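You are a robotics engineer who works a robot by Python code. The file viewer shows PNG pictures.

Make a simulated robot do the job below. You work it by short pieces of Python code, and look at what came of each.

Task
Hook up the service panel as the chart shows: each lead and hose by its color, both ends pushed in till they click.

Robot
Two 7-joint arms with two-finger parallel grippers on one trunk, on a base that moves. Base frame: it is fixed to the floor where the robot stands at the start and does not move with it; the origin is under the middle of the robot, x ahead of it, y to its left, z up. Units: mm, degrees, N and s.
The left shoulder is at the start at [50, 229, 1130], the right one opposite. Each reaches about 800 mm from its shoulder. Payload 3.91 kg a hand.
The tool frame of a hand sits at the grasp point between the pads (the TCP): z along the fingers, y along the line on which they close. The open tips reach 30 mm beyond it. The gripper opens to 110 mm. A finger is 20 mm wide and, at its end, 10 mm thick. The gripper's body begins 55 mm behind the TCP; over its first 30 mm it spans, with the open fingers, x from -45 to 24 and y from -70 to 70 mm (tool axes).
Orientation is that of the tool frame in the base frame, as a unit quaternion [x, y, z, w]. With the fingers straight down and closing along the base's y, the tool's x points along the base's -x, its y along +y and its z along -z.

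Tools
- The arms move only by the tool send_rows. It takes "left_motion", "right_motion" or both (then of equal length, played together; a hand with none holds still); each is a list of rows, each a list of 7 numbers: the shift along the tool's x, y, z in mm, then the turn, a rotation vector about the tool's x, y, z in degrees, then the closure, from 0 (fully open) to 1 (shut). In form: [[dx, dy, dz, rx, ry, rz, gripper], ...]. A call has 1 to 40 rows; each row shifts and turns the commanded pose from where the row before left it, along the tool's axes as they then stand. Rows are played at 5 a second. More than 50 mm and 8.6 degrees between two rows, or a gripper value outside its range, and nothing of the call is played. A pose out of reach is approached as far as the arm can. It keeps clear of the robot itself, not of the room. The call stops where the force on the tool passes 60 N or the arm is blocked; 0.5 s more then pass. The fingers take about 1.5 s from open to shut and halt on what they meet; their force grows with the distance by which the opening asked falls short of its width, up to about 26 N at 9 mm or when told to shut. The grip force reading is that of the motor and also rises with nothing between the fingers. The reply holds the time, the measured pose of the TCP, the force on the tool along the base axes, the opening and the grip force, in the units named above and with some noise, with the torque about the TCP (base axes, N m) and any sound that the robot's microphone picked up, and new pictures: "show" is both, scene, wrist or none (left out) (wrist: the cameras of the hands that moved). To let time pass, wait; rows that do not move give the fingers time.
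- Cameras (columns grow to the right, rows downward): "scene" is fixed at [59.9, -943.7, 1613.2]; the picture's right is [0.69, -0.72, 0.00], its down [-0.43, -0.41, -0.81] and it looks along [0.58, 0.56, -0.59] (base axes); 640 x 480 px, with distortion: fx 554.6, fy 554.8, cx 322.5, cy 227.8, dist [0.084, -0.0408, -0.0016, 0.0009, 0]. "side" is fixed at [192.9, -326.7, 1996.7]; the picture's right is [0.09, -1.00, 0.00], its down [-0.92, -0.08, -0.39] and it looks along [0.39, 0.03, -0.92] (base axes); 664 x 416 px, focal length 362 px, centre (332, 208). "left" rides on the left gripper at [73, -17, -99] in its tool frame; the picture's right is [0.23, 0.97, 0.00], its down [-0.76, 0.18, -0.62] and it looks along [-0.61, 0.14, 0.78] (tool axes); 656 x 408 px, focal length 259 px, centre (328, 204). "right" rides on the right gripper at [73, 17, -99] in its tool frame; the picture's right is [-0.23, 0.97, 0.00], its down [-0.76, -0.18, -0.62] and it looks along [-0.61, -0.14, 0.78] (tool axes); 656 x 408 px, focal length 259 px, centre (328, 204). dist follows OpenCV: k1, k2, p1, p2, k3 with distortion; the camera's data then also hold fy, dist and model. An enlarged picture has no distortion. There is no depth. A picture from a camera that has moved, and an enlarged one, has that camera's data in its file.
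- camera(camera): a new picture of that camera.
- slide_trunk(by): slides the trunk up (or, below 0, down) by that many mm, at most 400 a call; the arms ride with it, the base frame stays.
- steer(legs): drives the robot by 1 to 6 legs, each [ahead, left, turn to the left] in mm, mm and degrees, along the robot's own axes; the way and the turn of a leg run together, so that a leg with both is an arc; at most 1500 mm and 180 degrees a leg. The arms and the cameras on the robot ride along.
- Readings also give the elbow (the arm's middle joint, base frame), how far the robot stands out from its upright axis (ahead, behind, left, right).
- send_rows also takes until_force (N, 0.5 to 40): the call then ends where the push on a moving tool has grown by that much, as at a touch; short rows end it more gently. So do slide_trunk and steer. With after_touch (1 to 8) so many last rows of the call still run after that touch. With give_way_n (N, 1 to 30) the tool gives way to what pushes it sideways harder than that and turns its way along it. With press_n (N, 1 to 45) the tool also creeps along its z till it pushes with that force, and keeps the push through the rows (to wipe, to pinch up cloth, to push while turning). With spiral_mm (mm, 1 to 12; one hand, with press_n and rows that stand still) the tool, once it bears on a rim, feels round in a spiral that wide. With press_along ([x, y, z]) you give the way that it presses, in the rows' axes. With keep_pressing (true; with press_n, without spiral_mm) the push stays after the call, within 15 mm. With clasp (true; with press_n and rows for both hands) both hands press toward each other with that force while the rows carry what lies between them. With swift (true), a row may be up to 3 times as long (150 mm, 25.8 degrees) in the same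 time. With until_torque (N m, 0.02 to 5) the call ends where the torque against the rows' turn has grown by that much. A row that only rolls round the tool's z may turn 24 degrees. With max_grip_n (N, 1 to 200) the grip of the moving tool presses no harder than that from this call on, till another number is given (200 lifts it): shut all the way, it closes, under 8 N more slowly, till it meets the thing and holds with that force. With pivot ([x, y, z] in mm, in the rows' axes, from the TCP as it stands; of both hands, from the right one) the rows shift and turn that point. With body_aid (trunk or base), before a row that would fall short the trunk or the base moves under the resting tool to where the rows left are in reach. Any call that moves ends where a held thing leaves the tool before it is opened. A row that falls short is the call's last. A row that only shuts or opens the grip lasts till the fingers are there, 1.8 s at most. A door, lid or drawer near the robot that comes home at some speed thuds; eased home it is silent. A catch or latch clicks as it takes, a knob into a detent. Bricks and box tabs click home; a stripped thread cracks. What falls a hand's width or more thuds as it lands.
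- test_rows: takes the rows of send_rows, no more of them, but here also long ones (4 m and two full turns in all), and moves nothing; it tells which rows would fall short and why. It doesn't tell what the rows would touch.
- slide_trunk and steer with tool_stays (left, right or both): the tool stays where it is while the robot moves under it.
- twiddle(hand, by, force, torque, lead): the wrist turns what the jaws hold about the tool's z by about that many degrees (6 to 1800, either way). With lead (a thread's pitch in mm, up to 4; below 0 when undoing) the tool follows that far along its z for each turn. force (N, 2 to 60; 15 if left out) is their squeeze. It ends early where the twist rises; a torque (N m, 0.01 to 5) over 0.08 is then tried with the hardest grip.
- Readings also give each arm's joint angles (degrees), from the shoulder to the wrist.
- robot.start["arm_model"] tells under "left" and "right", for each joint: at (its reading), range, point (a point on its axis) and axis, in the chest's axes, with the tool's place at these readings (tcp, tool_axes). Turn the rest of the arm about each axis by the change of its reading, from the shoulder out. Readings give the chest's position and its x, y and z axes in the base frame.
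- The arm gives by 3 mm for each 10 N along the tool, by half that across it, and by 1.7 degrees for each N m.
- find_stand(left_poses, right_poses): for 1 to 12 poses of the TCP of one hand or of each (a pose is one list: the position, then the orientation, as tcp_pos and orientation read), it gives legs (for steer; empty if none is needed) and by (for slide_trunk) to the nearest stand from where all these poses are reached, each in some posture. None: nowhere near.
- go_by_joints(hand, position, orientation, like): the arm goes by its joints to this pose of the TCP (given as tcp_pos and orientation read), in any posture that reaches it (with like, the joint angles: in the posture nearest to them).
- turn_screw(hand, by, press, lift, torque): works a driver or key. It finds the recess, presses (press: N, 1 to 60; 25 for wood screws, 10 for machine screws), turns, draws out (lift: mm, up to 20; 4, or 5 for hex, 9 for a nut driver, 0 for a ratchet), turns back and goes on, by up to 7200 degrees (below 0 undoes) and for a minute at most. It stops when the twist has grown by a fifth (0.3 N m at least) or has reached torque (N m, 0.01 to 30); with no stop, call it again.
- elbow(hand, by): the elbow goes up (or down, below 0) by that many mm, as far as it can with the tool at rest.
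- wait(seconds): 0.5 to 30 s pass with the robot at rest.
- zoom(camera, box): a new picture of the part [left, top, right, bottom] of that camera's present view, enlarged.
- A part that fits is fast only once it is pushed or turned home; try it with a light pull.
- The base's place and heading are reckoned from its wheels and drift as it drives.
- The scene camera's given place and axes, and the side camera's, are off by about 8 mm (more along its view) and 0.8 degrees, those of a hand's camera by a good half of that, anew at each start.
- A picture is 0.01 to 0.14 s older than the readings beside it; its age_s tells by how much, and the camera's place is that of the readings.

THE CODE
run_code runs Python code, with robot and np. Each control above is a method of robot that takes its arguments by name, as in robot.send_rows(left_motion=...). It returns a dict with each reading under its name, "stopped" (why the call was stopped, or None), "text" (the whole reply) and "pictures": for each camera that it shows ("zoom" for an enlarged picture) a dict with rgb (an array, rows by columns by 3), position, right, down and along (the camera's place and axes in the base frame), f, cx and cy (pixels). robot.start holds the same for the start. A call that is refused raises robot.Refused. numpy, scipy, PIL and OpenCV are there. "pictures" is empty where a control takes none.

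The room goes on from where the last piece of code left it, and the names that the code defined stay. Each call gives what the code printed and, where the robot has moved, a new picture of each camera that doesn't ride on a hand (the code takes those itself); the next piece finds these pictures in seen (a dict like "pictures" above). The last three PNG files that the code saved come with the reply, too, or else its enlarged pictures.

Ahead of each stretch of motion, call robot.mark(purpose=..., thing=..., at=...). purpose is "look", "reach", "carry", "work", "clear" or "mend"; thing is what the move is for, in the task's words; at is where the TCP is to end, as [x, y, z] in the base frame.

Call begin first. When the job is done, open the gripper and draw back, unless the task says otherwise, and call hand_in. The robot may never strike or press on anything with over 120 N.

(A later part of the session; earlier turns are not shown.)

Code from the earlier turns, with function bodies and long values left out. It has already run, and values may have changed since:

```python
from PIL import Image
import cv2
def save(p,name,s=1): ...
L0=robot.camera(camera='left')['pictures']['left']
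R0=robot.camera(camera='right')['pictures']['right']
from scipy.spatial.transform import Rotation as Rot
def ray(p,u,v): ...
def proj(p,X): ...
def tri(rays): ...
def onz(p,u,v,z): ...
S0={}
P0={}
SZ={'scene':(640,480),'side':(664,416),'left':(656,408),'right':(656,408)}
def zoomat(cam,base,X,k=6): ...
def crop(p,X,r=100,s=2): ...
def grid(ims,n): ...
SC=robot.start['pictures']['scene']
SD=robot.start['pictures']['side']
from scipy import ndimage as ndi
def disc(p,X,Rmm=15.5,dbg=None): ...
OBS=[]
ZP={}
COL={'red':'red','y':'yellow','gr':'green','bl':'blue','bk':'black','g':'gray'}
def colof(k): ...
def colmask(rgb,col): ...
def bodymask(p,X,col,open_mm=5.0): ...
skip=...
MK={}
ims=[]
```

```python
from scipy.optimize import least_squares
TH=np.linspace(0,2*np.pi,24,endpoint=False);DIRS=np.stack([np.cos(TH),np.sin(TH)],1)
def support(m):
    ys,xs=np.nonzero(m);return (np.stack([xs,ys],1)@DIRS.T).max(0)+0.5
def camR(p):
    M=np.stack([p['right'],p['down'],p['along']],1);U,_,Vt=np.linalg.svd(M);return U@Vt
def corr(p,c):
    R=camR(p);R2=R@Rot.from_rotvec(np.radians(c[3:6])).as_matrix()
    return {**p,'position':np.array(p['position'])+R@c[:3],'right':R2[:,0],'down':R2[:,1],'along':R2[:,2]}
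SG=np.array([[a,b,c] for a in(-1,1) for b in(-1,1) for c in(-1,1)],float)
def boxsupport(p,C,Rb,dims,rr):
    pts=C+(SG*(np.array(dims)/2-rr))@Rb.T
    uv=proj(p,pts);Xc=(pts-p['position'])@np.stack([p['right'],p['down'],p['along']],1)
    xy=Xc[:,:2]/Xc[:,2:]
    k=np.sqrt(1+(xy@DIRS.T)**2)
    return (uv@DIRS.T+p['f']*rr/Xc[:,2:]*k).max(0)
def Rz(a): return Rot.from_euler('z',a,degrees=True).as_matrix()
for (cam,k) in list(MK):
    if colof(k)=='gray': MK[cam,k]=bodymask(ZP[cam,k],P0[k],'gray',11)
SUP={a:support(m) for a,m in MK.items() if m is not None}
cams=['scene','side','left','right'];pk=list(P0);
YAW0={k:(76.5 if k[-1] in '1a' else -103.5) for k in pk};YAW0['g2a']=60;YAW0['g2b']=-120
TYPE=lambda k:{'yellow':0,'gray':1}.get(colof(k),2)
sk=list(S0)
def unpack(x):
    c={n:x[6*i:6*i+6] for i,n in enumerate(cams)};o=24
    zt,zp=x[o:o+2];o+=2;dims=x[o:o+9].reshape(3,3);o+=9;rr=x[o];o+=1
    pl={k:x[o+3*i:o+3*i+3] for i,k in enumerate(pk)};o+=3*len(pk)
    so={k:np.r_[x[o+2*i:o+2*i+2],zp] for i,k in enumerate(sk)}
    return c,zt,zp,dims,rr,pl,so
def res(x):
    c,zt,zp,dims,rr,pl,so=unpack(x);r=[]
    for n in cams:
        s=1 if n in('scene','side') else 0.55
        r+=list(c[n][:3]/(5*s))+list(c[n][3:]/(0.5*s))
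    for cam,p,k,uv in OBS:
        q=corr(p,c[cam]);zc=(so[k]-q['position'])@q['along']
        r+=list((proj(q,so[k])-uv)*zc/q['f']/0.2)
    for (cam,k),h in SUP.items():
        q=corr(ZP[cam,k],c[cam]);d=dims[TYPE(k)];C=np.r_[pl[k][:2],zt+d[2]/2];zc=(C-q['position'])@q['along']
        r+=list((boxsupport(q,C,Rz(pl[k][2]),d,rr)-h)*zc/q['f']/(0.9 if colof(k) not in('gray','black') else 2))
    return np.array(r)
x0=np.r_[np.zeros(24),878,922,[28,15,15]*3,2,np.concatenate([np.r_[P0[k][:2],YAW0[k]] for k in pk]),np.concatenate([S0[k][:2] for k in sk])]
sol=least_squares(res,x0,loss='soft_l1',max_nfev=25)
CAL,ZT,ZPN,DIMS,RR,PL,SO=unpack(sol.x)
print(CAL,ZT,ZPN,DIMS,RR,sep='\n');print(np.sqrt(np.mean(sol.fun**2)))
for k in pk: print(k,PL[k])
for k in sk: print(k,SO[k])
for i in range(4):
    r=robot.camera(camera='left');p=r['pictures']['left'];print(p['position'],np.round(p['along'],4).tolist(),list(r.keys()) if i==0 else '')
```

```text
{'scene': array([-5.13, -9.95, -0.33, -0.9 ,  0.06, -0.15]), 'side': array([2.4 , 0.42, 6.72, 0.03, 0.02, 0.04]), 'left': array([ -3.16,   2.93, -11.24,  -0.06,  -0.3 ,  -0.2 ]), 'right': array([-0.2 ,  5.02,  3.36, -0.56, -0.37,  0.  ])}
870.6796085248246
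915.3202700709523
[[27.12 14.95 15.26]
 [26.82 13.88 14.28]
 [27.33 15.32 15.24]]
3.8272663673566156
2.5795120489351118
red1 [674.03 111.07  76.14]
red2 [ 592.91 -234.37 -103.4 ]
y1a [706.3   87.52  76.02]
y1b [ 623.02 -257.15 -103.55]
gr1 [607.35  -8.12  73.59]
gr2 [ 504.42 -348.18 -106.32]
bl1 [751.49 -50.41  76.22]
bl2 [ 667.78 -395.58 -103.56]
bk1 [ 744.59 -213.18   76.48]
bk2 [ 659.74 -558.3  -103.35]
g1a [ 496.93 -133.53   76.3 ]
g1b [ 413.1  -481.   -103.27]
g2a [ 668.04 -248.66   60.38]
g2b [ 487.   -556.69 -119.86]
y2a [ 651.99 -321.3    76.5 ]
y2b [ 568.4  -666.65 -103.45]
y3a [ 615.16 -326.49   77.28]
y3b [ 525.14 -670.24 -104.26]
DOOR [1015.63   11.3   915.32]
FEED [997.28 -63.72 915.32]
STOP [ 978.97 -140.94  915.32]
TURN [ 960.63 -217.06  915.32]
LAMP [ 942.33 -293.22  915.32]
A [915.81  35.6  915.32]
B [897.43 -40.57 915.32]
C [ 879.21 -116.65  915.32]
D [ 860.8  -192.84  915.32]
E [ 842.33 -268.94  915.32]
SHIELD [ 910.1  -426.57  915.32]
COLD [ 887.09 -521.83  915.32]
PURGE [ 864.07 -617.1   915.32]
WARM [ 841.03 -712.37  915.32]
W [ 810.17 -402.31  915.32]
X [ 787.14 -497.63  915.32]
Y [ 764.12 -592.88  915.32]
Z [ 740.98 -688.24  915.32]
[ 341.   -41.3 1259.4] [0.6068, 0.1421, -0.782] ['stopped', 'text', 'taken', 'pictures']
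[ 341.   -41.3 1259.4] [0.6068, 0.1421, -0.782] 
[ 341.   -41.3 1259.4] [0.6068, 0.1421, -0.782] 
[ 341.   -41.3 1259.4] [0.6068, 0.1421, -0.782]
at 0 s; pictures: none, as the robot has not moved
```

```python
sol=least_squares(res,sol.x,loss='soft_l1',max_nfev=60,x_scale='jac')
r=sol.fun[24:];print(sol.status,sol.nfev)
for i,(cam,p,k,uv) in enumerate(OBS):
    if np.abs(r[2*i:2*i+2]).max()>1: print(cam,k,r[2*i:2*i+2]*0.2)
r=r[2*len(OBS):].reshape(-1,24)
for (a,rr_) in zip(SUP,r): print(a,round(float(np.abs(rr_).max()),1),round(float(rr_.mean()),2),end=' | ')
CAL,ZT,ZPN,DIMS,RR,PL,SO=unpack(sol.x)
print();print(CAL,ZT,ZPN,DIMS,RR,sep='\n')
```

```text
2 38
('scene', 'red1') 1.5 0.25 | ('side', 'red1') 0.7 0.05 | ('left', 'red1') 0.7 -0.0 | ('scene', 'red2') 0.8 0.12 | ('side', 'red2') 0.2 0.01 | ('right', 'red2') 0.5 -0.04 | ('scene', 'y1a') 1.4 0.24 | ('side', 'y1a') 0.6 -0.02 | ('left', 'y1a') 0.5 -0.04 | ('scene', 'y1b') 0.5 0.02 | ('side', 'y1b') 0.3 -0.04 | ('right', 'y1b') 0.4 -0.08 | ('scene', 'gr1') 1.2 0.08 | ('side', 'gr1') 0.4 -0.06 | ('left', 'gr1') 0.3 -0.11 | ('scene', 'gr2') 0.8 0.01 | ('side', 'gr2') 0.2 -0.08 | ('left', 'gr2') 1.0 0.01 | ('right', 'gr2') 0.4 -0.12 | ('scene', 'bl1') 1.0 0.07 | ('side', 'bl1') 0.3 -0.07 | ('left', 'bl1') 0.2 -0.08 | ('scene', 'bl2') 0.7 -0.02 | ('side', 'bl2') 0.2 -0.07 | ('left', 'bl2') 0.9 -0.08 | ('right', 'bl2') 0.5 -0.23 | ('scene', 'bk1') 0.8 0.15 | ('side', 'bk1') 0.3 0.17 | ('left', 'bk1') 0.4 0.13 | ('scene', 'bk2') 0.5 0.07 | ('side', 'bk2') 0.5 0.26 | ('right', 'bk2') 0.2 0.12 | ('scene', 'g1a') 1.0 0.29 | ('side', 'g1a') 0.2 -0.02 | ('left', 'g1a') 0.3 -0.06 | ('scene', 'g1b') 0.3 -0.06 | ('side', 'g1b') 0.4 -0.08 | ('right', 'g1b') 0.3 -0.06 | ('scene', 'g2a') 0.9 0.25 | ('side', 'g2a') 0.3 -0.02 | ('right',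 'g2a') 0.4 0.1 | ('scene', 'g2b') 0.2 -0.07 | ('side', 'g2b') 0.4 -0.07 | ('right', 'g2b') 0.2 -0.05 | ('scene', 'y2a') 0.9 0.12 | ('side', 'y2a') 0.2 -0.03 | ('left', 'y2a') 0.4 -0.06 | ('right', 'y2a') 0.5 -0.04 | ('scene', 'y2b') 0.3 -0.04 | ('side', 'y2b') 0.2 0.0 | ('right', 'y2b') 0.7 0.04 | ('scene', 'y3a') 1.2 0.12 | ('side', 'y3a') 0.5 -0.01 | ('left', 'y3a') 0.7 -0.08 | ('right', 'y3a') 10.4 0.17 | ('scene', 'y3b') 0.4 -0.04 | ('side', 'y3b') 0.3 0.04 | ('right', 'y3b') 0.5 0.05 | 
{'scene': array([-178.58, -100.92,  393.51,   -0.86,    0.05,   -0.05]), 'side': array([  4.73,  92.09, 388.7 ,   0.  ,  -0.24,   0.14]), 'left': array([-164.48,   -6.79,  -95.61,    0.12,   -0.07,   -0.07]), 'right': array([52.85, 76.83,  0.82, -0.1 , -0.08, -0.02])}
1177.159270780304
1193.9257529351598
[[10.37  5.8   5.95]
 [10.15  5.25  5.9 ]
 [10.48  5.98  5.87]]
1.6232011253395613
at 0 s; pictures: none, as the robot has not moved
```

```python
SUP.pop(('right','y3a'),None)
def res(x):
    c,zt,zp,dims,rr,pl,so=unpack(x);r=[]
    for n in cams:
        s=1 if n in('scene','side') else 0.55
        r+=list(c[n][:3]/(np.array([4,4,7])*s))+list(c[n][3:]/(0.5*s))
    for cam,p,k,uv in OBS:
        q=corr(p,c[cam]);zc=(S0[k]-p['position'])@p['along']
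        r+=list((proj(q,so[k])-uv)*zc/q['f']/0.4)
    for (cam,k),h in SUP.items():
        p=ZP[cam,k];q=corr(p,c[cam]);d=dims[TYPE(k)];C=np.r_[pl[k][:2],zt+d[2]/2];zc=(P0[k]-p['position'])@p['along']
        r+=list((boxsupport(q,C,Rz(pl[k][2]),d,rr)-h)*zc/q['f']/(1.5 if colof(k) not in('gray','black') else 2.5))
    return np.array(r)
sol=least_squares(res,x0,max_nfev=30,x_scale='jac')
CAL,ZT,ZPN,DIMS,RR,PL,SO=unpack(sol.x)
print(CAL,ZT,ZPN,DIMS,RR,sep='\n');print(np.sqrt(np.mean(sol.fun**2)))
r=sol.fun[24:];print(np.round(r[:2*len(OBS)]*0.4,2))
r=r[2*len(OBS):].reshape(-1,24)
for (a,rr_) in zip(SUP,r): print(a,round(float(np.abs(rr_).max()*1.5),1),end=' | ')
print()
PHI=-13.55
Ru=Rz(PHI)
for k in pk: print(k,PL[k],Ru.T[:2,:2]@PL[k][:2])
for k in sk: print(k,SO[k],Ru.T@SO[k])
```

```text
{'scene': array([-2.81, -1.3 , -4.8 , -0.87,  0.07, -0.09]), 'side': array([ 2.66,  1.87,  2.52,  0.07, -0.15,  0.1 ]), 'left': array([ 1.94, -0.13, -4.34,  0.03,  0.02, -0.1 ]), 'right': array([-0.75,  1.37,  7.92, -0.17, -0.19,  0.05])}
854.1753239486295
899.0088120207918
[[28.07 15.95 15.76]
 [27.33 14.33 15.98]
 [28.15 16.18 16.06]]
4.719202184612647
0.3829540392141222
[ 0.05  0.11  0.01  0.1  -0.09  0.09  0.02  0.02 -0.03  0.09 -0.04 -0.03 -0.03  0.   -0.11  0.02 -0.12  0.   -0.07 -0.06 -0.07 -0.02  0.04 -0.07  0.06  0.02
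  0.11 -0.01 -0.1  -0.07 -0.09 -0.06  0.04 -0.03  0.07  0.08 -0.07 -0.02 -0.04 -0.04  0.04 -0.1  -0.02  0.   -0.01 -0.06  0.04 -0.02  0.02 -0.02  0.07 -0.09
  0.09 -0.08  0.08 -0.01  0.07 -0.03 -0.01  0.07 -0.06  0.03 -0.1   0.07  0.11 -0.03  0.1  -0.02 -0.02  0.04 -0.1  -0.  ]
('scene', 'red1') 3.1 | ('side', 'red1') 1.4 | ('left', 'red1') 1.5 | ('scene', 'red2') 1.5 | ('side', 'red2') 0.5 | ('right', 'red2') 1.3 | ('scene', 'y1a') 3.1 | ('side', 'y1a') 1.3 | ('left', 'y1a') 1.2 | ('scene', 'y1b') 1.3 | ('side', 'y1b') 0.6 | ('right', 'y1b') 0.7 | ('scene', 'gr1') 2.7 | ('side', 'gr1') 1.0 | ('left', 'gr1') 0.7 | ('scene', 'gr2') 1.5 | ('side', 'gr2') 0.6 | ('left', 'gr2') 2.3 | ('right', 'gr2') 0.7 | ('scene', 'bl1') 2.2 | ('side', 'bl1') 0.8 | ('left', 'bl1') 0.7 | ('scene', 'bl2') 1.4 | ('side', 'bl2') 0.6 | ('left', 'bl2') 1.9 | ('right', 'bl2') 1.5 | ('scene', 'bk1') 2.4 | ('side', 'bk1') 0.8 | ('left', 'bk1') 1.1 | ('scene', 'bk2') 1.4 | ('side', 'bk2') 1.3 | ('right', 'bk2') 0.6 | ('scene', 'g1a') 2.8 | ('side', 'g1a') 0.5 | ('left', 'g1a') 1.0 | ('scene', 'g1b') 0.7 | ('side', 'g1b') 1.2 | ('right', 'g1b') 0.7 | ('scene', 'g2a') 2.6 | ('side', 'g2a') 0.9 | ('right', 'g2a') 1.4 | ('scene', 'g2b') 0.5 | ('side', 'g2b') 1.3 | ('right', 'g2b') 0.7 | ('scene', 'y2a') 2.1 | ('side', 'y2a') 0.3 | ('left', 'y2a') 1.0 | ('right', 'y2a') 1.1 | ('scene', 'y2b') 0.7 | ('side', 'y2b') 0.4 | ('right', 'y2b') 1.9 | ('scene', 'y3a') 2.5 | ('side', 'y3a') 0.5 | ('left', 'y3a') 1.2 | ('scene', 'y3b') 0.8 | ('side', 'y3b') 0.7 | ('right', 'y3b') 1.3 | 
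red1 [680.6  122.6   74.85] [632.93 278.65]
red2 [ 597.74 -229.52 -103.56] [634.88 -83.09]
y1a [713.54  98.62  74.45] [670.58 263.05]
y1b [ 628.4  -252.76 -103.84] [670.13 -98.49]
gr1 [612.49   0.69  72.04] [595.28 144.18]
gr2 [ 507.53 -345.67 -107.26] [ 574.39 -217.14]
bl1 [759.2  -42.29  75.71] [747.98 136.76]
bl2 [ 673.62 -393.67 -103.56] [ 747.1  -224.88]
bk1 [ 751.84 -208.04   75.81] [779.66 -26.1 ]
bk2 [ 665.13 -559.27 -103.23] [ 777.65 -387.86]
g1a [ 499.77 -127.1    75.41] [515.64  -6.47]
g1b [ 414.41 -480.89 -101.91] [ 515.55 -370.41]
g2a [ 673.89 -244.04   62.1 ] [712.31 -79.36]
g2b [ 489.38 -557.75 -119.38] [ 606.44 -427.56]
y2a [ 657.69 -318.08   76.18] [ 713.91 -155.13]
y2b [ 572.26 -669.44 -103.49] [ 713.18 -516.73]
y3a [ 619.78 -323.49   77.28] [ 678.32 -169.27]
y3b [ 528.31 -673.13 -104.68] [ 671.32 -530.62]
DOOR [1029.21   21.04  899.01] [995.63 261.6  899.01]
FEED [1010.37  -56.64  899.01] [995.52 181.66 899.01]
STOP [ 991.48 -134.28  899.01] [995.35 101.76 899.01]
TURN [ 972.61 -211.89  899.01] [995.18  21.88 899.01]
LAMP [ 953.82 -289.48  899.01] [995.09 -57.95 899.01]
A [927.44  45.75 899.01] [890.91 261.78 899.01]
B [908.56 -31.96 899.01] [890.76 181.8  899.01]
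C [ 889.84 -109.55  899.01] [890.74 101.99 899.01]
D [ 870.95 -187.2   899.01] [890.56  22.07 899.01]
E [ 852.   -264.74  899.01] [890.31 -57.75 899.01]
SHIELD [ 920.74 -425.29  899.01] [ 994.75 -197.73  899.01]
COLD [ 897.14 -522.26  899.01] [ 994.53 -297.53  899.01]
PURGE [ 873.55 -619.19  899.01] [ 994.31 -397.29  899.01]
WARM [ 849.94 -716.1   899.01] [ 994.06 -497.03  899.01]
W [ 819.02 -400.56  899.01] [ 890.07 -197.52  899.01]
X [ 795.43 -497.59  899.01] [ 889.87 -297.37  899.01]
Y [ 771.85 -594.53  899.01] [ 889.66 -397.14  899.01]
Z [ 748.17 -691.52  899.01] [ 889.36 -496.98  899.01]
at 0 s; pictures: none, as the robot has not moved
```

```python
def drawbox(im,p,C,Rb,dims,col=(255,0,255),s=1,off=(0,0)):
    pts=C+(SG*np.array(dims)/2)@Rb.T;uv=(proj(p,pts)+0.5-off)*s-0.5
    for i in range(8):
        for j in range(i+1,8):
            if np.abs(SG[i]-SG[j]).sum()==2: cv2.line(im,tuple(np.round(uv[i]*16).astype(int).tolist()),tuple(np.round(uv[j]*16).astype(int).tolist()),col,1,cv2.LINE_AA,4)
def cropo(p,X,rmm,size=400):
    zc=(X-p['position'])@p['along'];r=int(p['f']*rmm/zc);u,v=proj(p,X);off=np.array([int(u)-r,int(v)-r])
    im=Image.fromarray(p['rgb']).crop((off[0],off[1],off[0]+2*r,off[1]+2*r)).resize((size,size),Image.LANCZOS)
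    return np.array(im),size/(2*r),off
ims=[]
for cam,k in [('scene','red1'),('scene','y3a'),('scene','y3b'),('left','gr2'),('left','y3a'),('right','y3b'),('right','g1b'),('left','g1a'),('side','y1a')]:
    q=corr(ZP[cam,k],CAL[cam]);d=DIMS[TYPE(k)];C=np.r_[PL[k][:2],ZT+d[2]/2]
    m=MK[cam,k];rgb=q['rgb'].copy();cs,_=cv2.findContours(m.astype(np.uint8),cv2.RETR_EXTERNAL,cv2.CHAIN_APPROX_NONE);cv2.drawContours(rgb,cs,-1,(0,255,255),1)
    im,s,off=cropo({**q,'rgb':rgb},C,32);drawbox(im,q,C,Rz(PL[k][2]),d,s=s,off=off);ims.append(im)
save(grid(ims,3),'a.png')
```

```text
at 0 s; pictures: a.png
```

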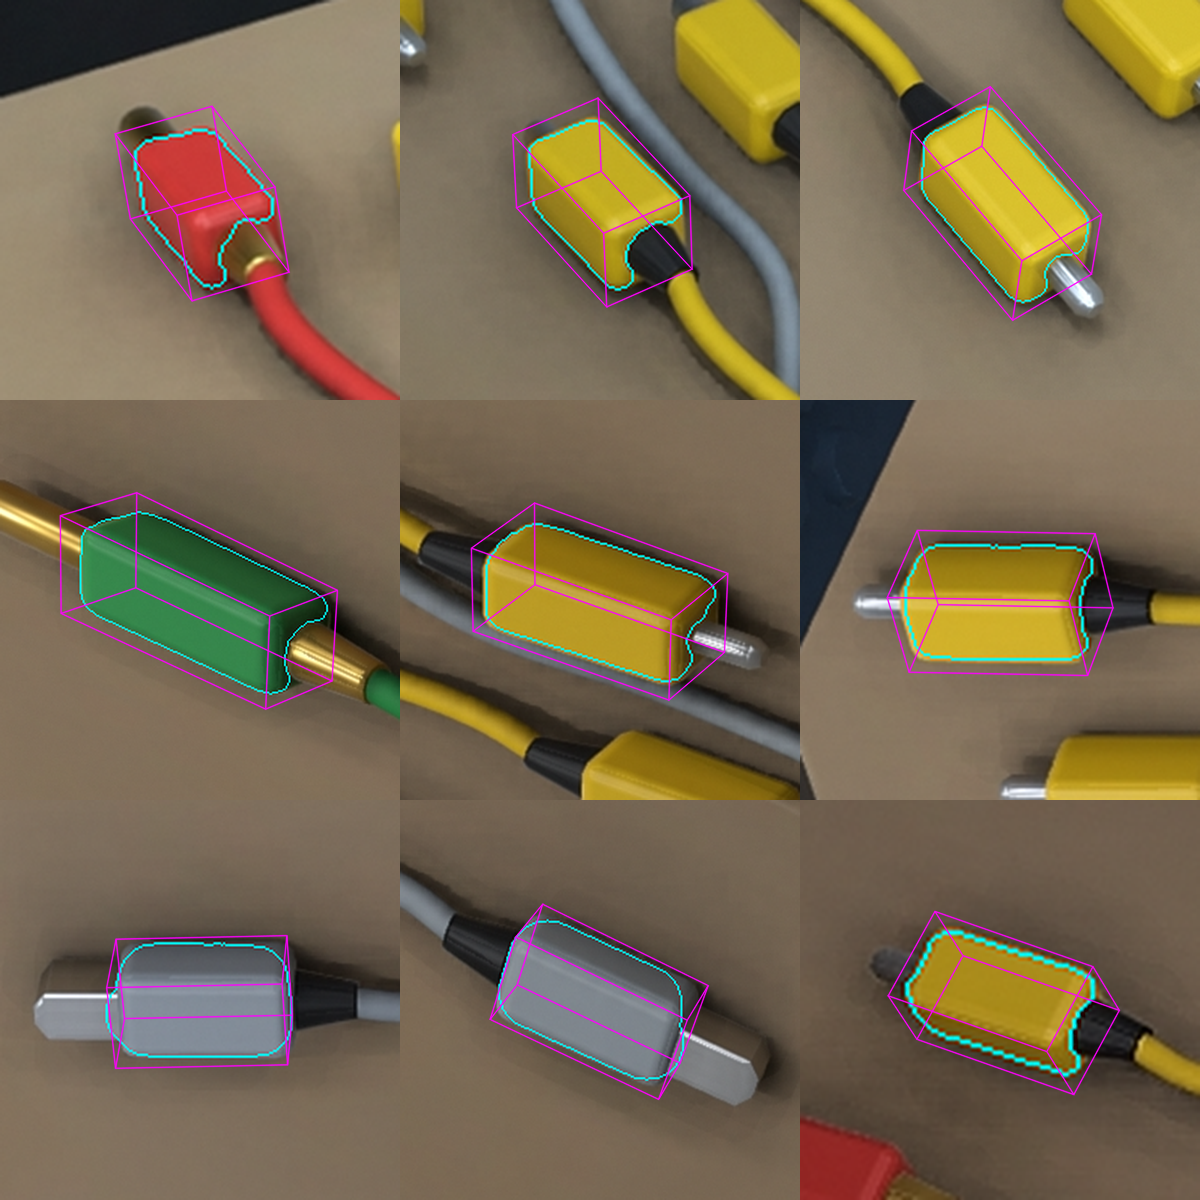

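```python
def rob(r,c=0.35): return np.sign(r)*c*np.sqrt(np.log1p((r/c)**2))
def res(x):
    c,zt,zp,dims,rr,pl,so=unpack(x);r=[]
    for n in cams:
        s=1 if n in('scene','side') else 0.55
        r+=list(c[n][:3]/(np.array([4,4,7])*s))+list(c[n][3:]/(0.5*s))
    for cam,p,k,uv in OBS:
        q=corr(p,c[cam]);zc=(S0[k]-p['position'])@p['along']
        r+=list((proj(q,so[k])-uv)*zc/q['f']/0.2)
    for (cam,k),h in SUP.items():
        p=ZP[cam,k];q=corr(p,c[cam]);d=dims[TYPE(k)];C=np.r_[pl[k][:2],zt+d[2]/2];zc=(P0[k]-p['position'])@p['along']
        e=(boxsupport(q,C,Rz(pl[k][2]),d,rr if colof(k)!='gray' else 4.5)-h)*zc/q['f']
        r+=list(rob(e)/(0.5 if colof(k) not in('gray','black') else 1.2))
    return np.array(r)
sol=least_squares(res,sol.x,max_nfev=30,x_scale='jac')
CAL,ZT,ZPN,DIMS,RR,PL,SO=unpack(sol.x)
print(CAL,ZT,ZPN,DIMS,RR,sep='\n');print(np.sqrt(np.mean(sol.fun**2)))
d=SO['DOOR']+SO['A']-SO['WARM']-SO['Z'];PHI=np.degrees(np.arctan2(d[1],d[0]))-90;print(PHI);Ru=Rz(PHI)
for k in pk: print(k,PL[k],Ru.T[:2,:2]@PL[k][:2],round(PL[k][2]-PHI,1))
for k in sk: print(k,SO[k],Ru.T@SO[k])
SCc=corr(SC,CAL['scene']);SDc=corr(SD,CAL['side']);L0c=corr(L0,CAL['left']);R0c=corr(R0,CAL['right'])
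print('table corners',Ru.T@onz(L0c,655/1.5,258/1.5,ZT),Ru.T@onz(R0c,283/1.5,203/1.5,ZT),Ru.T@onz(SDc,452,329,ZT),Ru.T@onz(SDc,484,171,ZT),Ru.T@onz(SDc,247,103,ZT))
for a,b in [((575,63),(487,62)),((530,224),(450,133))]:
    print('chart',Ru.T@tri([ray(SCc,*a),ray(SDc,*b)])[0])
print('chart',Ru.T@tri([ray(SCc,344,108),ray(SDc,279,93)])[0])
a=robot.zoom(camera='side',box=[120,300,340,416])['pictures']['zoom'];save(a,'a.png',1.5)
b=robot.zoom(camera='scene',box=[0,170,300,480])['pictures']['zoom'];save(b,'b.png',1.5)
c_=robot.zoom(camera='right',box=[80,20,656,200])['pictures']['zoom'];save(c_,'c.png',2)
```

```text
{'scene': array([-2.75, -2.8 , -6.79, -0.92,  0.1 , -0.04]), 'side': array([ 2.2 ,  1.91,  1.56,  0.12, -0.13,  0.12]), 'left': array([ 1.32, -0.37, -4.  , -0.05,  0.14, -0.09]), 'right': array([-0.34,  1.06,  8.42, -0.2 , -0.19,  0.09])}
852.8287059246486
898.0562592382555
[[27.57 14.7  15.1 ]
 [27.77 14.35 16.42]
 [27.95 15.13 15.33]]
3.241350759391872
0.4472876257435573
-13.691912916085442
red1 [682.74 123.69  76.83] [634.06 281.78] 90.5
red2 [ 599.45 -228.89 -103.27] [636.59 -80.5 ] -89.6
y1a [715.72  99.73  76.33] [671.78 266.31] 90.0
y1b [ 630.14 -252.1  -103.56] [671.91 -95.78] -89.9
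gr1 [614.25   1.61  73.46] [596.41 146.96] 87.1
gr2 [ 508.89 -345.24 -106.68] [ 576.14 -214.97] -93.0
bl1 [761.44 -41.47  76.31] [749.62 139.94] 90.0
bl2 [ 675.37 -393.34 -103.48] [ 749.28 -222.3 ] -89.8
bk1 [ 753.98 -207.21   74.84] [781.6  -22.86] 88.5
bk2 [ 666.01 -558.87 -103.28] [ 779.37 -385.34] -89.6
g1a [ 500.61 -127.24   76.81] [516.5   -5.13] 90.5
g1b [ 415.14 -480.55 -102.76] [ 517.09 -368.63] -89.1
g2a [ 674.85 -244.53   62.77] [713.56 -77.84] 76.5
g2b [ 490.35 -557.57 -119.3 ] [ 608.39 -425.66] -105.6
y2a [ 659.46 -317.82   76.47] [ 715.94 -152.69] 90.2
y2b [ 573.63 -669.82 -103.55] [ 715.88 -515.  ] -89.9
y3a [ 621.45 -323.24   78.04] [ 680.3  -166.96] 91.7
y3b [ 529.54 -673.45 -104.64] [ 673.9  -528.97] -90.9
DOOR [1031.73   21.99  898.06] [997.21 265.57 898.06]
FEED [1012.81  -55.87  898.06] [997.25 185.45 898.06]
STOP [ 993.84 -133.67  898.06] [997.24 105.37 898.06]
TURN [ 974.89 -211.45  898.06] [997.23  25.32 898.06]
LAMP [ 956.02 -289.21  898.06] [997.3  -54.7  898.06]
A [929.7   46.82 898.06] [892.2  265.55 898.06]
B [910.74 -31.05 898.06] [892.2  185.4  898.06]
C [ 891.94 -108.8   898.06] [892.35 105.41 898.06]
D [ 872.96 -186.62  898.06] [892.33  25.32 898.06]
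E [ 853.93 -264.32  898.06] [892.23 -54.69 898.06]
SHIELD [ 922.8  -425.32  898.06] [ 997.25 -194.81  898.06]
COLD [ 899.11 -522.52  898.06] [ 997.24 -294.85  898.06]
PURGE [ 875.43 -619.68  898.06] [ 997.23 -394.86  898.06]
WARM [ 851.73 -716.83  898.06] [ 997.2  -494.85  898.06]
W [ 820.82 -400.44  898.06] [ 892.28 -194.77  898.06]
X [ 797.14 -497.69  898.06] [ 892.29 -294.86  898.06]
Y [ 773.47 -594.86  898.06] [ 892.29 -394.87  898.06]
Z [ 749.69 -692.09  898.06] [ 892.21 -494.97  898.06]
table corners [471.21 333.28 852.83] [ 476.37 -572.1   852.83] [ 469.1  -581.07  852.83] [1038.63 -584.36  852.83] [1047.47  344.86  852.83]
chart [1041.5  -417.03 1305.68]
chart [1045.32 -416.18 1001.6 ]
chart [1031.3   176.99  999.58]
at 0 s; pictures: a.png, b.png, c.png
```

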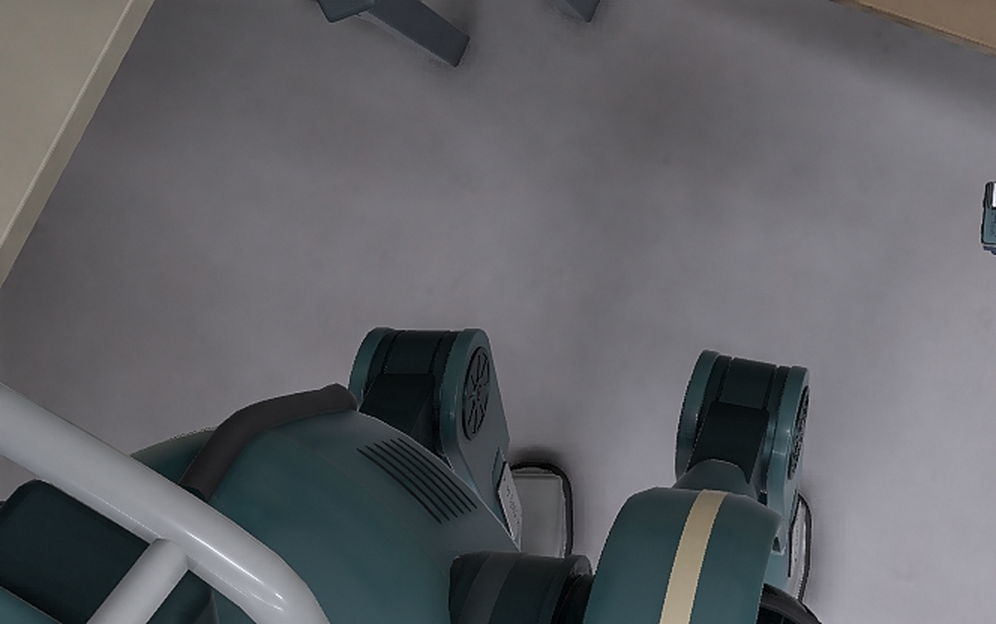

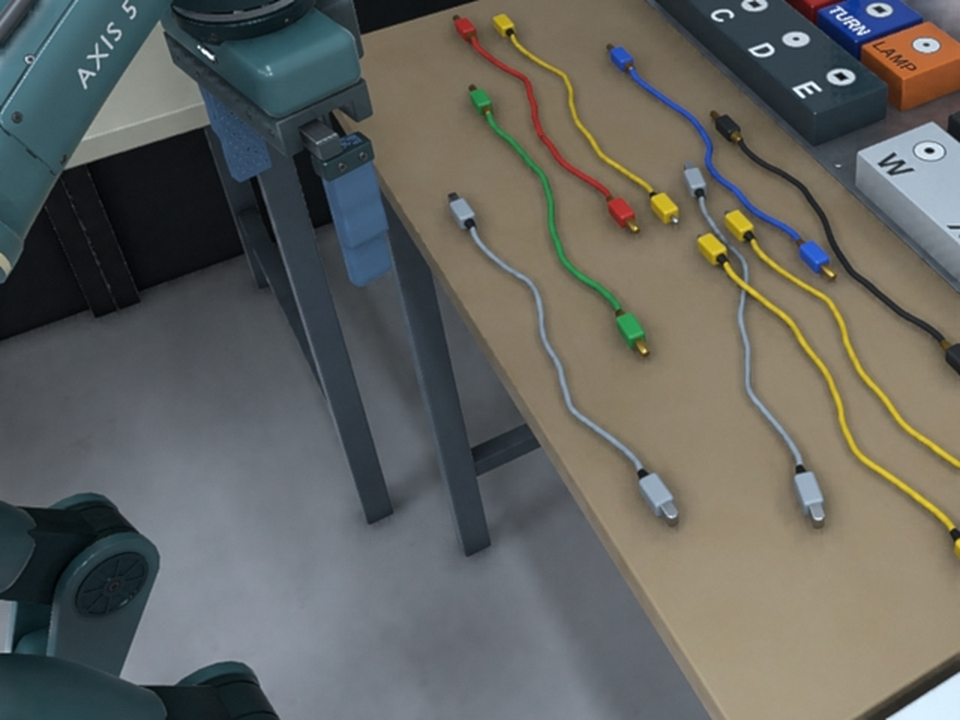

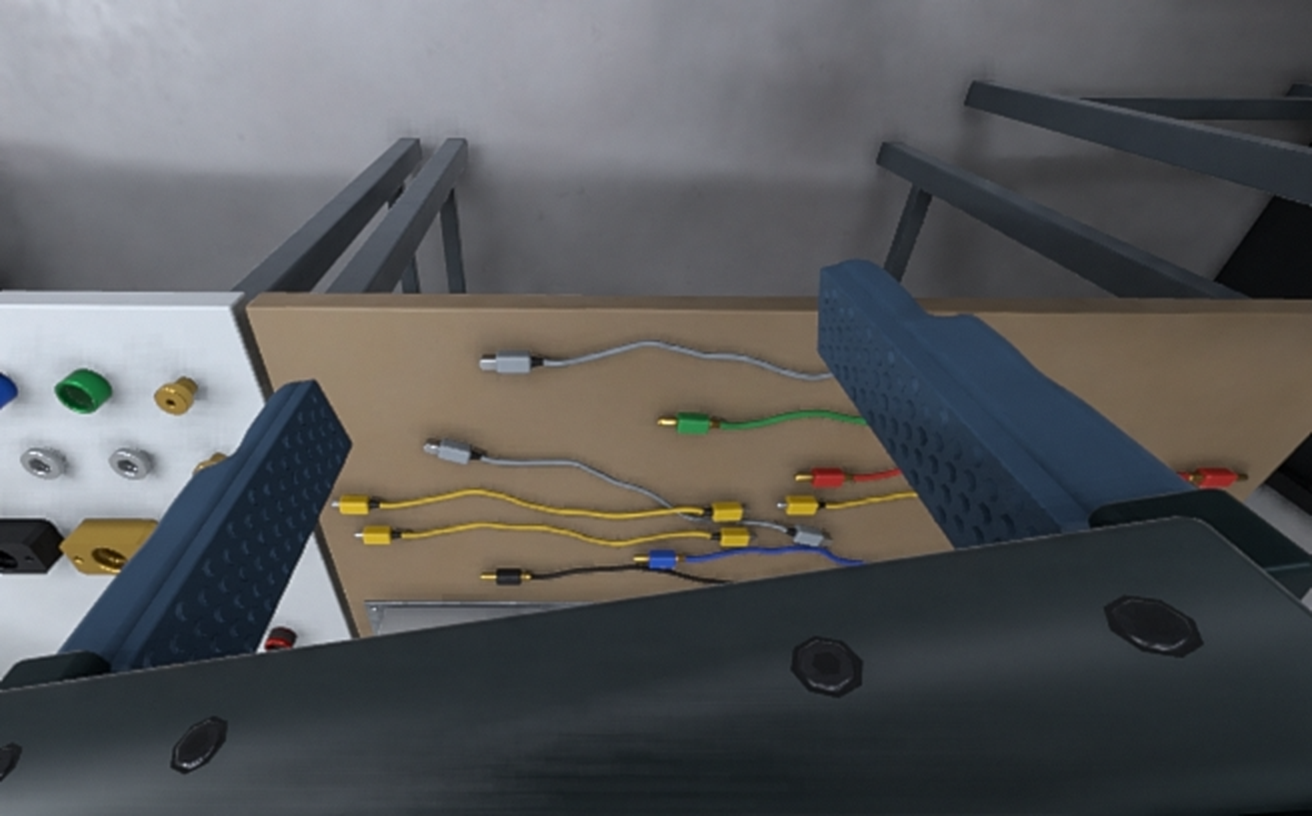

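```python
def T(u,v,z): return Ru@np.array([u,v,z],float)
def uvz(X): return Ru.T@np.asarray(X,float)
def ortho(p,C,ax,ay,half,res=0.1):
    n=int(2*half/res);g=(np.arange(n)+0.5)*res-half
    X=C+g[None,:,None]*np.asarray(ax)+g[:,None,None]*np.asarray(ay)
    uv=proj(p,X.reshape(-1,3)).reshape(n,n,2).astype(np.float32)
    return cv2.remap(p['rgb'],uv[...,0],uv[...,1],cv2.INTER_CUBIC)
def gridlines(im,half,res,step=5):
    im=im.copy();n=im.shape[0]
    for t in np.arange(-int(half/step)*step,half,step):
        i=int((t+half)/res)
        if 0<=i<n:
            im[i,::4]=(255,0,255) if t==0 else (0,255,255);im[::4,i]=(255,0,255) if t==0 else (0,255,255)
    return im
ims=[]
for cam,p,k,uv in OBS:
    if k in('TURN','E','D','W'):
        ims.append(gridlines(ortho(corr(p,CAL[cam]),SO[k],T(0,-1,0),T(-1,0,0),18,0.1),18,0.1))
save(grid(ims,4),'a.png')
CH={}
ims=[]
for nm,X in dict(bl=T(1040,180,1000),br=T(1040,-417,1000),tr=T(1040,-417,1305),pl=T(1045,90,900)).items():
    for cam,base in(('scene',SCc),('side',SDc)):
        p=corr(zoomat(cam,base,X),CAL[cam]);CH[nm,cam]=p;ims.append(p['rgb'][:416,:640])
save(grid(ims,2),'b.png')
ims=[]
for cam,k in [('scene','g1b'),('right','g1b'),('left','g1a'),('side','g1b'),('scene','g2b'),('right','g2b'),('right','g2a'),('side','g2a')]:
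    q=corr(ZP[cam,k],CAL[cam]);C=np.r_[PL[k][:2],ZT+8];Rb=Rz(PL[k][2])
    im,s,off=cropo(q,C+Rb[:,0]*10,26,380);drawbox(im,q,C,Rb,[28,14,16],s=s,off=off);drawbox(im,q,C+Rb[:,0]*21,Rb,[14,8.5,12],(0,255,0),s=s,off=off);ims.append(im)
save(grid(ims,4),'c.png')
```

```text
at 0 s; pictures: a.png, b.png, c.png
```

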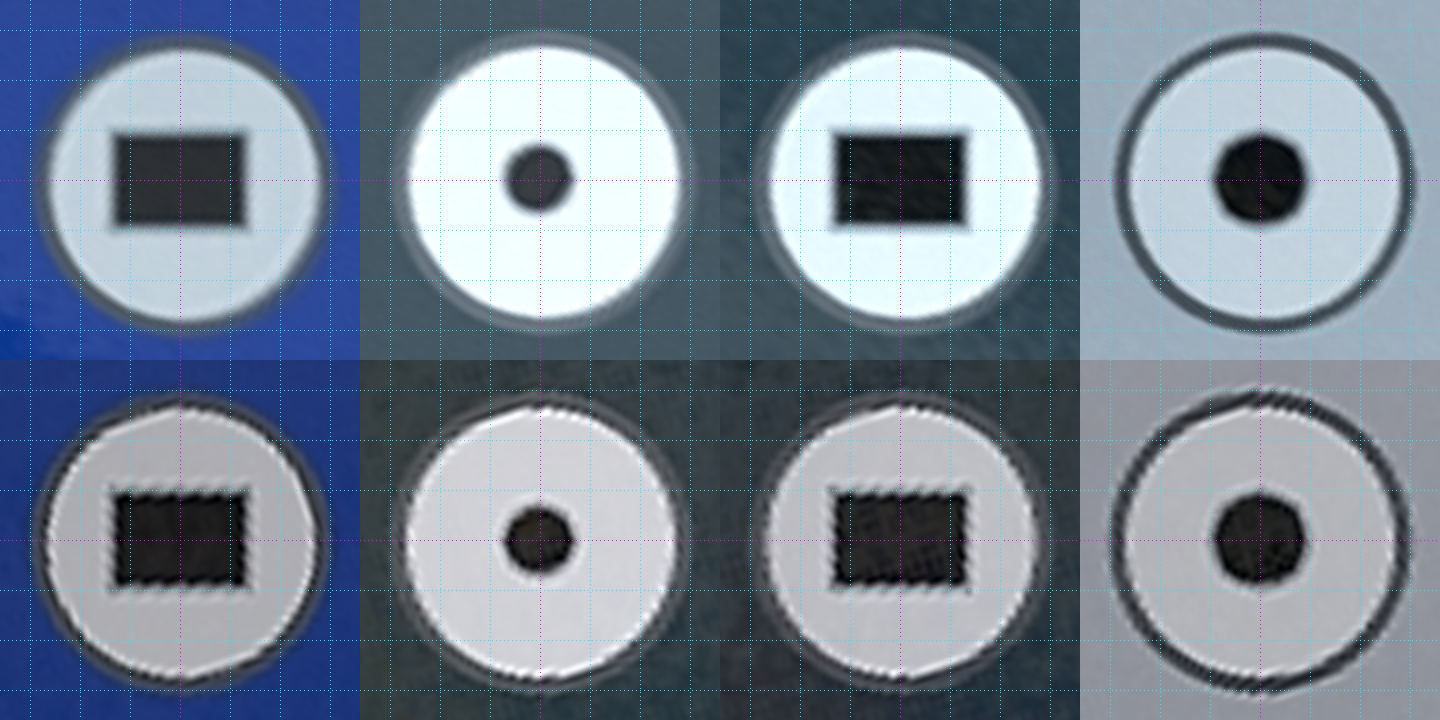

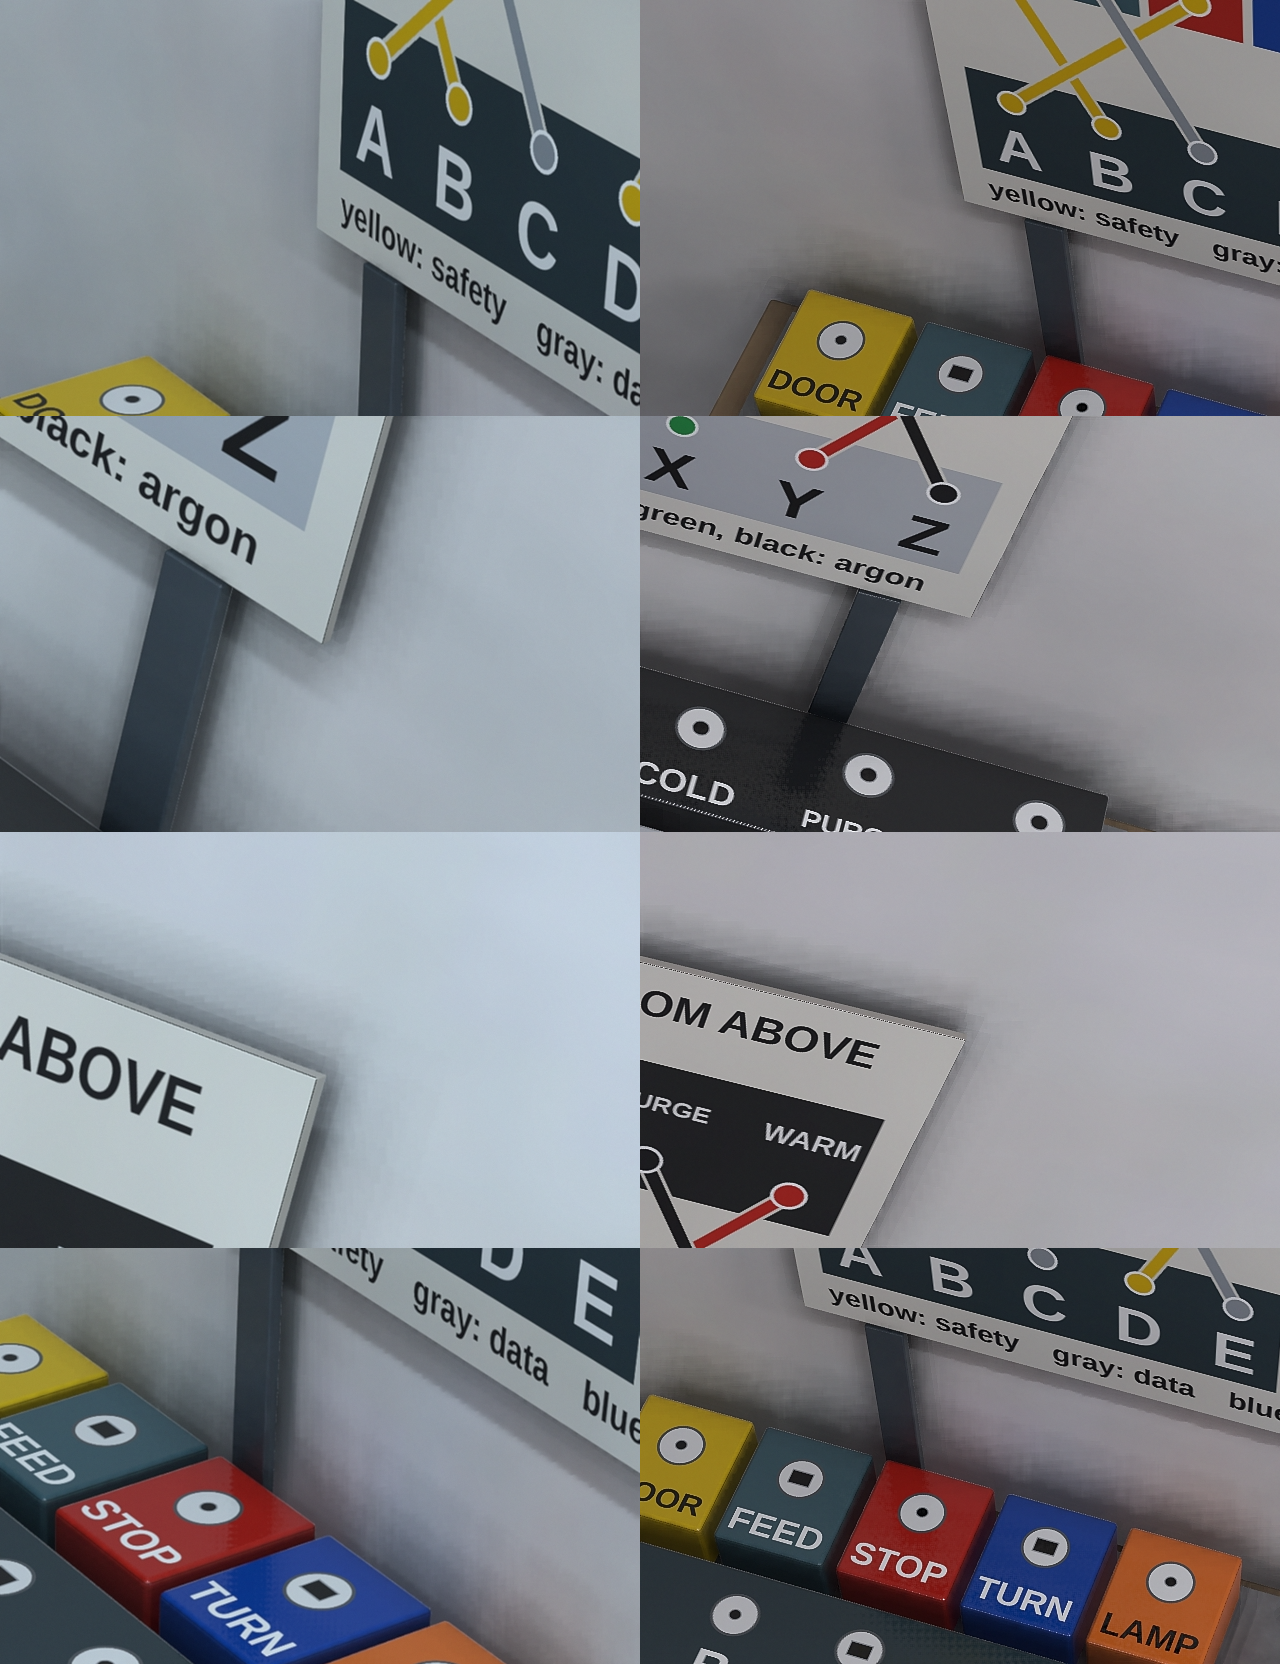

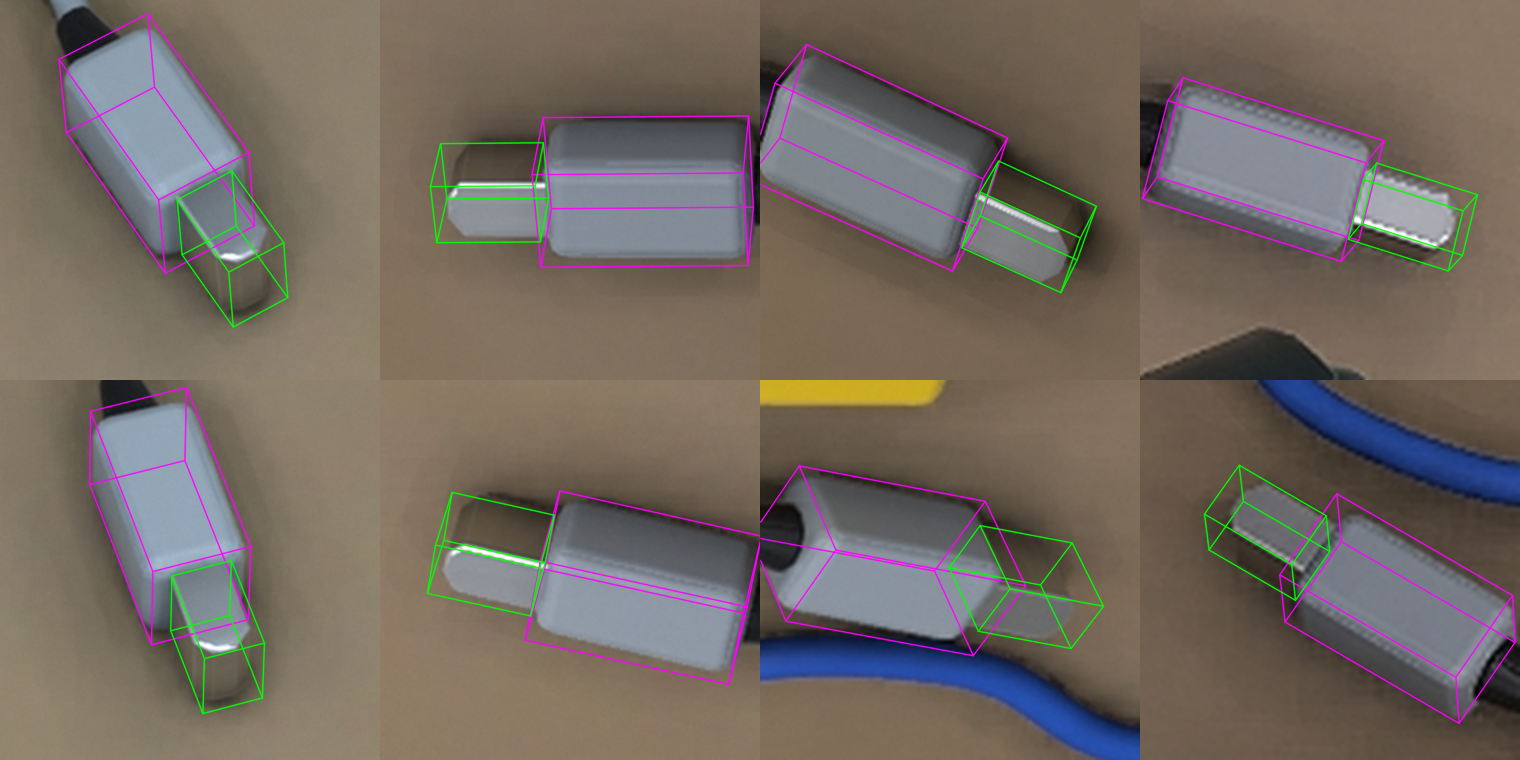

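```python
for nm,a,b in [('bl',(317,228),(965-640,200)),('br',(323,643-416),(972-640,617-416)),('tr',(316,1078-832),(965-640,1040-832))]:
    X,e=tri([ray(CH[nm,'scene'],*a),ray(CH[nm,'side'],*b)]);print(nm,uvz(X),e)
X,e=tri([ray(CH['bl','scene'],364,263),ray(CH['bl','side'],1025-640,220)]);print('post L top left',uvz(X),e)
X,e=tri([ray(CH['br','scene'],167,549-416),ray(CH['br','side'],859-640,592-416)]);print('post R top left',uvz(X),e)
print('table back-left corner',uvz(onz(CH['bl','side'],772-640,299,ZT)))
print('DOOR block corners',uvz(onz(CH['bl','side'],808-640,290,ZPN)),uvz(onz(CH['bl','side'],914-640,317,ZPN)))
def Rq(q): return Rot.from_quat(q).as_matrix()
def toolgrid(p,pos,R,boxes,s=1):
    im=np.array(Image.fromarray(p['rgb']).resize((int(p['rgb'].shape[1]*s),int(p['rgb'].shape[0]*s)),Image.LANCZOS))
    for lo,hi,col in boxes:
        lo=np.array(lo,float);hi=np.array(hi,float);drawbox(im,p,pos+R@((lo+hi)/2),R,hi-lo,col,s=s)
    return im
st=robot.start
BX=[([-45,-70,-85],[24,70,-55],(255,0,255)),([-10,55,-55],[10,65,30],(0,255,0)),([-10,-65,-55],[10,-55,30],(0,255,0))]
pl_=np.array(st['left_tcp_pos']);Rl=Rq(st['left_orientation']);pr_=np.array(st['right_tcp_pos']);Rr=Rq(st['right_orientation'])
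p=corr(zoomat('scene',SC,pl_+[0,0,80],1.9),CAL['scene']);save(toolgrid(p,pl_,Rl,BX,1.8),'a.png')
p=corr(zoomat('side',SD,pl_+[0,0,80],4),CAL['side']);a=toolgrid(p,pl_,Rl,BX,1.3)
p=corr(zoomat('side',SD,pr_+[0,0,80],4),CAL['side']);b=toolgrid(p,pr_,Rr,BX,1.3)
save(grid([a,b],1),'b.png')
a=toolgrid(L0c,pl_,Rl,BX[1:],1.8);b=toolgrid(R0c,pr_,Rr,BX[1:],1.8);save(grid([a,b],1),'c.png')
```

```text
bl [1041.84  184.75 1002.82] [0.16933423290270894, 0.16933423290254443]
br [1041.34 -415.41 1003.65] [0.3015181228374631, 0.30151812283723195]
tr [1041.99 -414.76 1302.27] [0.12127074974355259, 0.12127074974357811]
post L top left [1039.58  146.57 1002.41] [0.10775338256668957, 0.10775338256678213]
post R top left [1038.87 -353.91 1003.07] [0.1365281671911955, 0.13652816719154567]
table back-left corner [1043.4   343.05  852.83]
DOOR block corners [1026.16  299.98  898.06] [1027.85  228.74  898.06]
at 0 s; pictures: a.png, b.png, c.png
```

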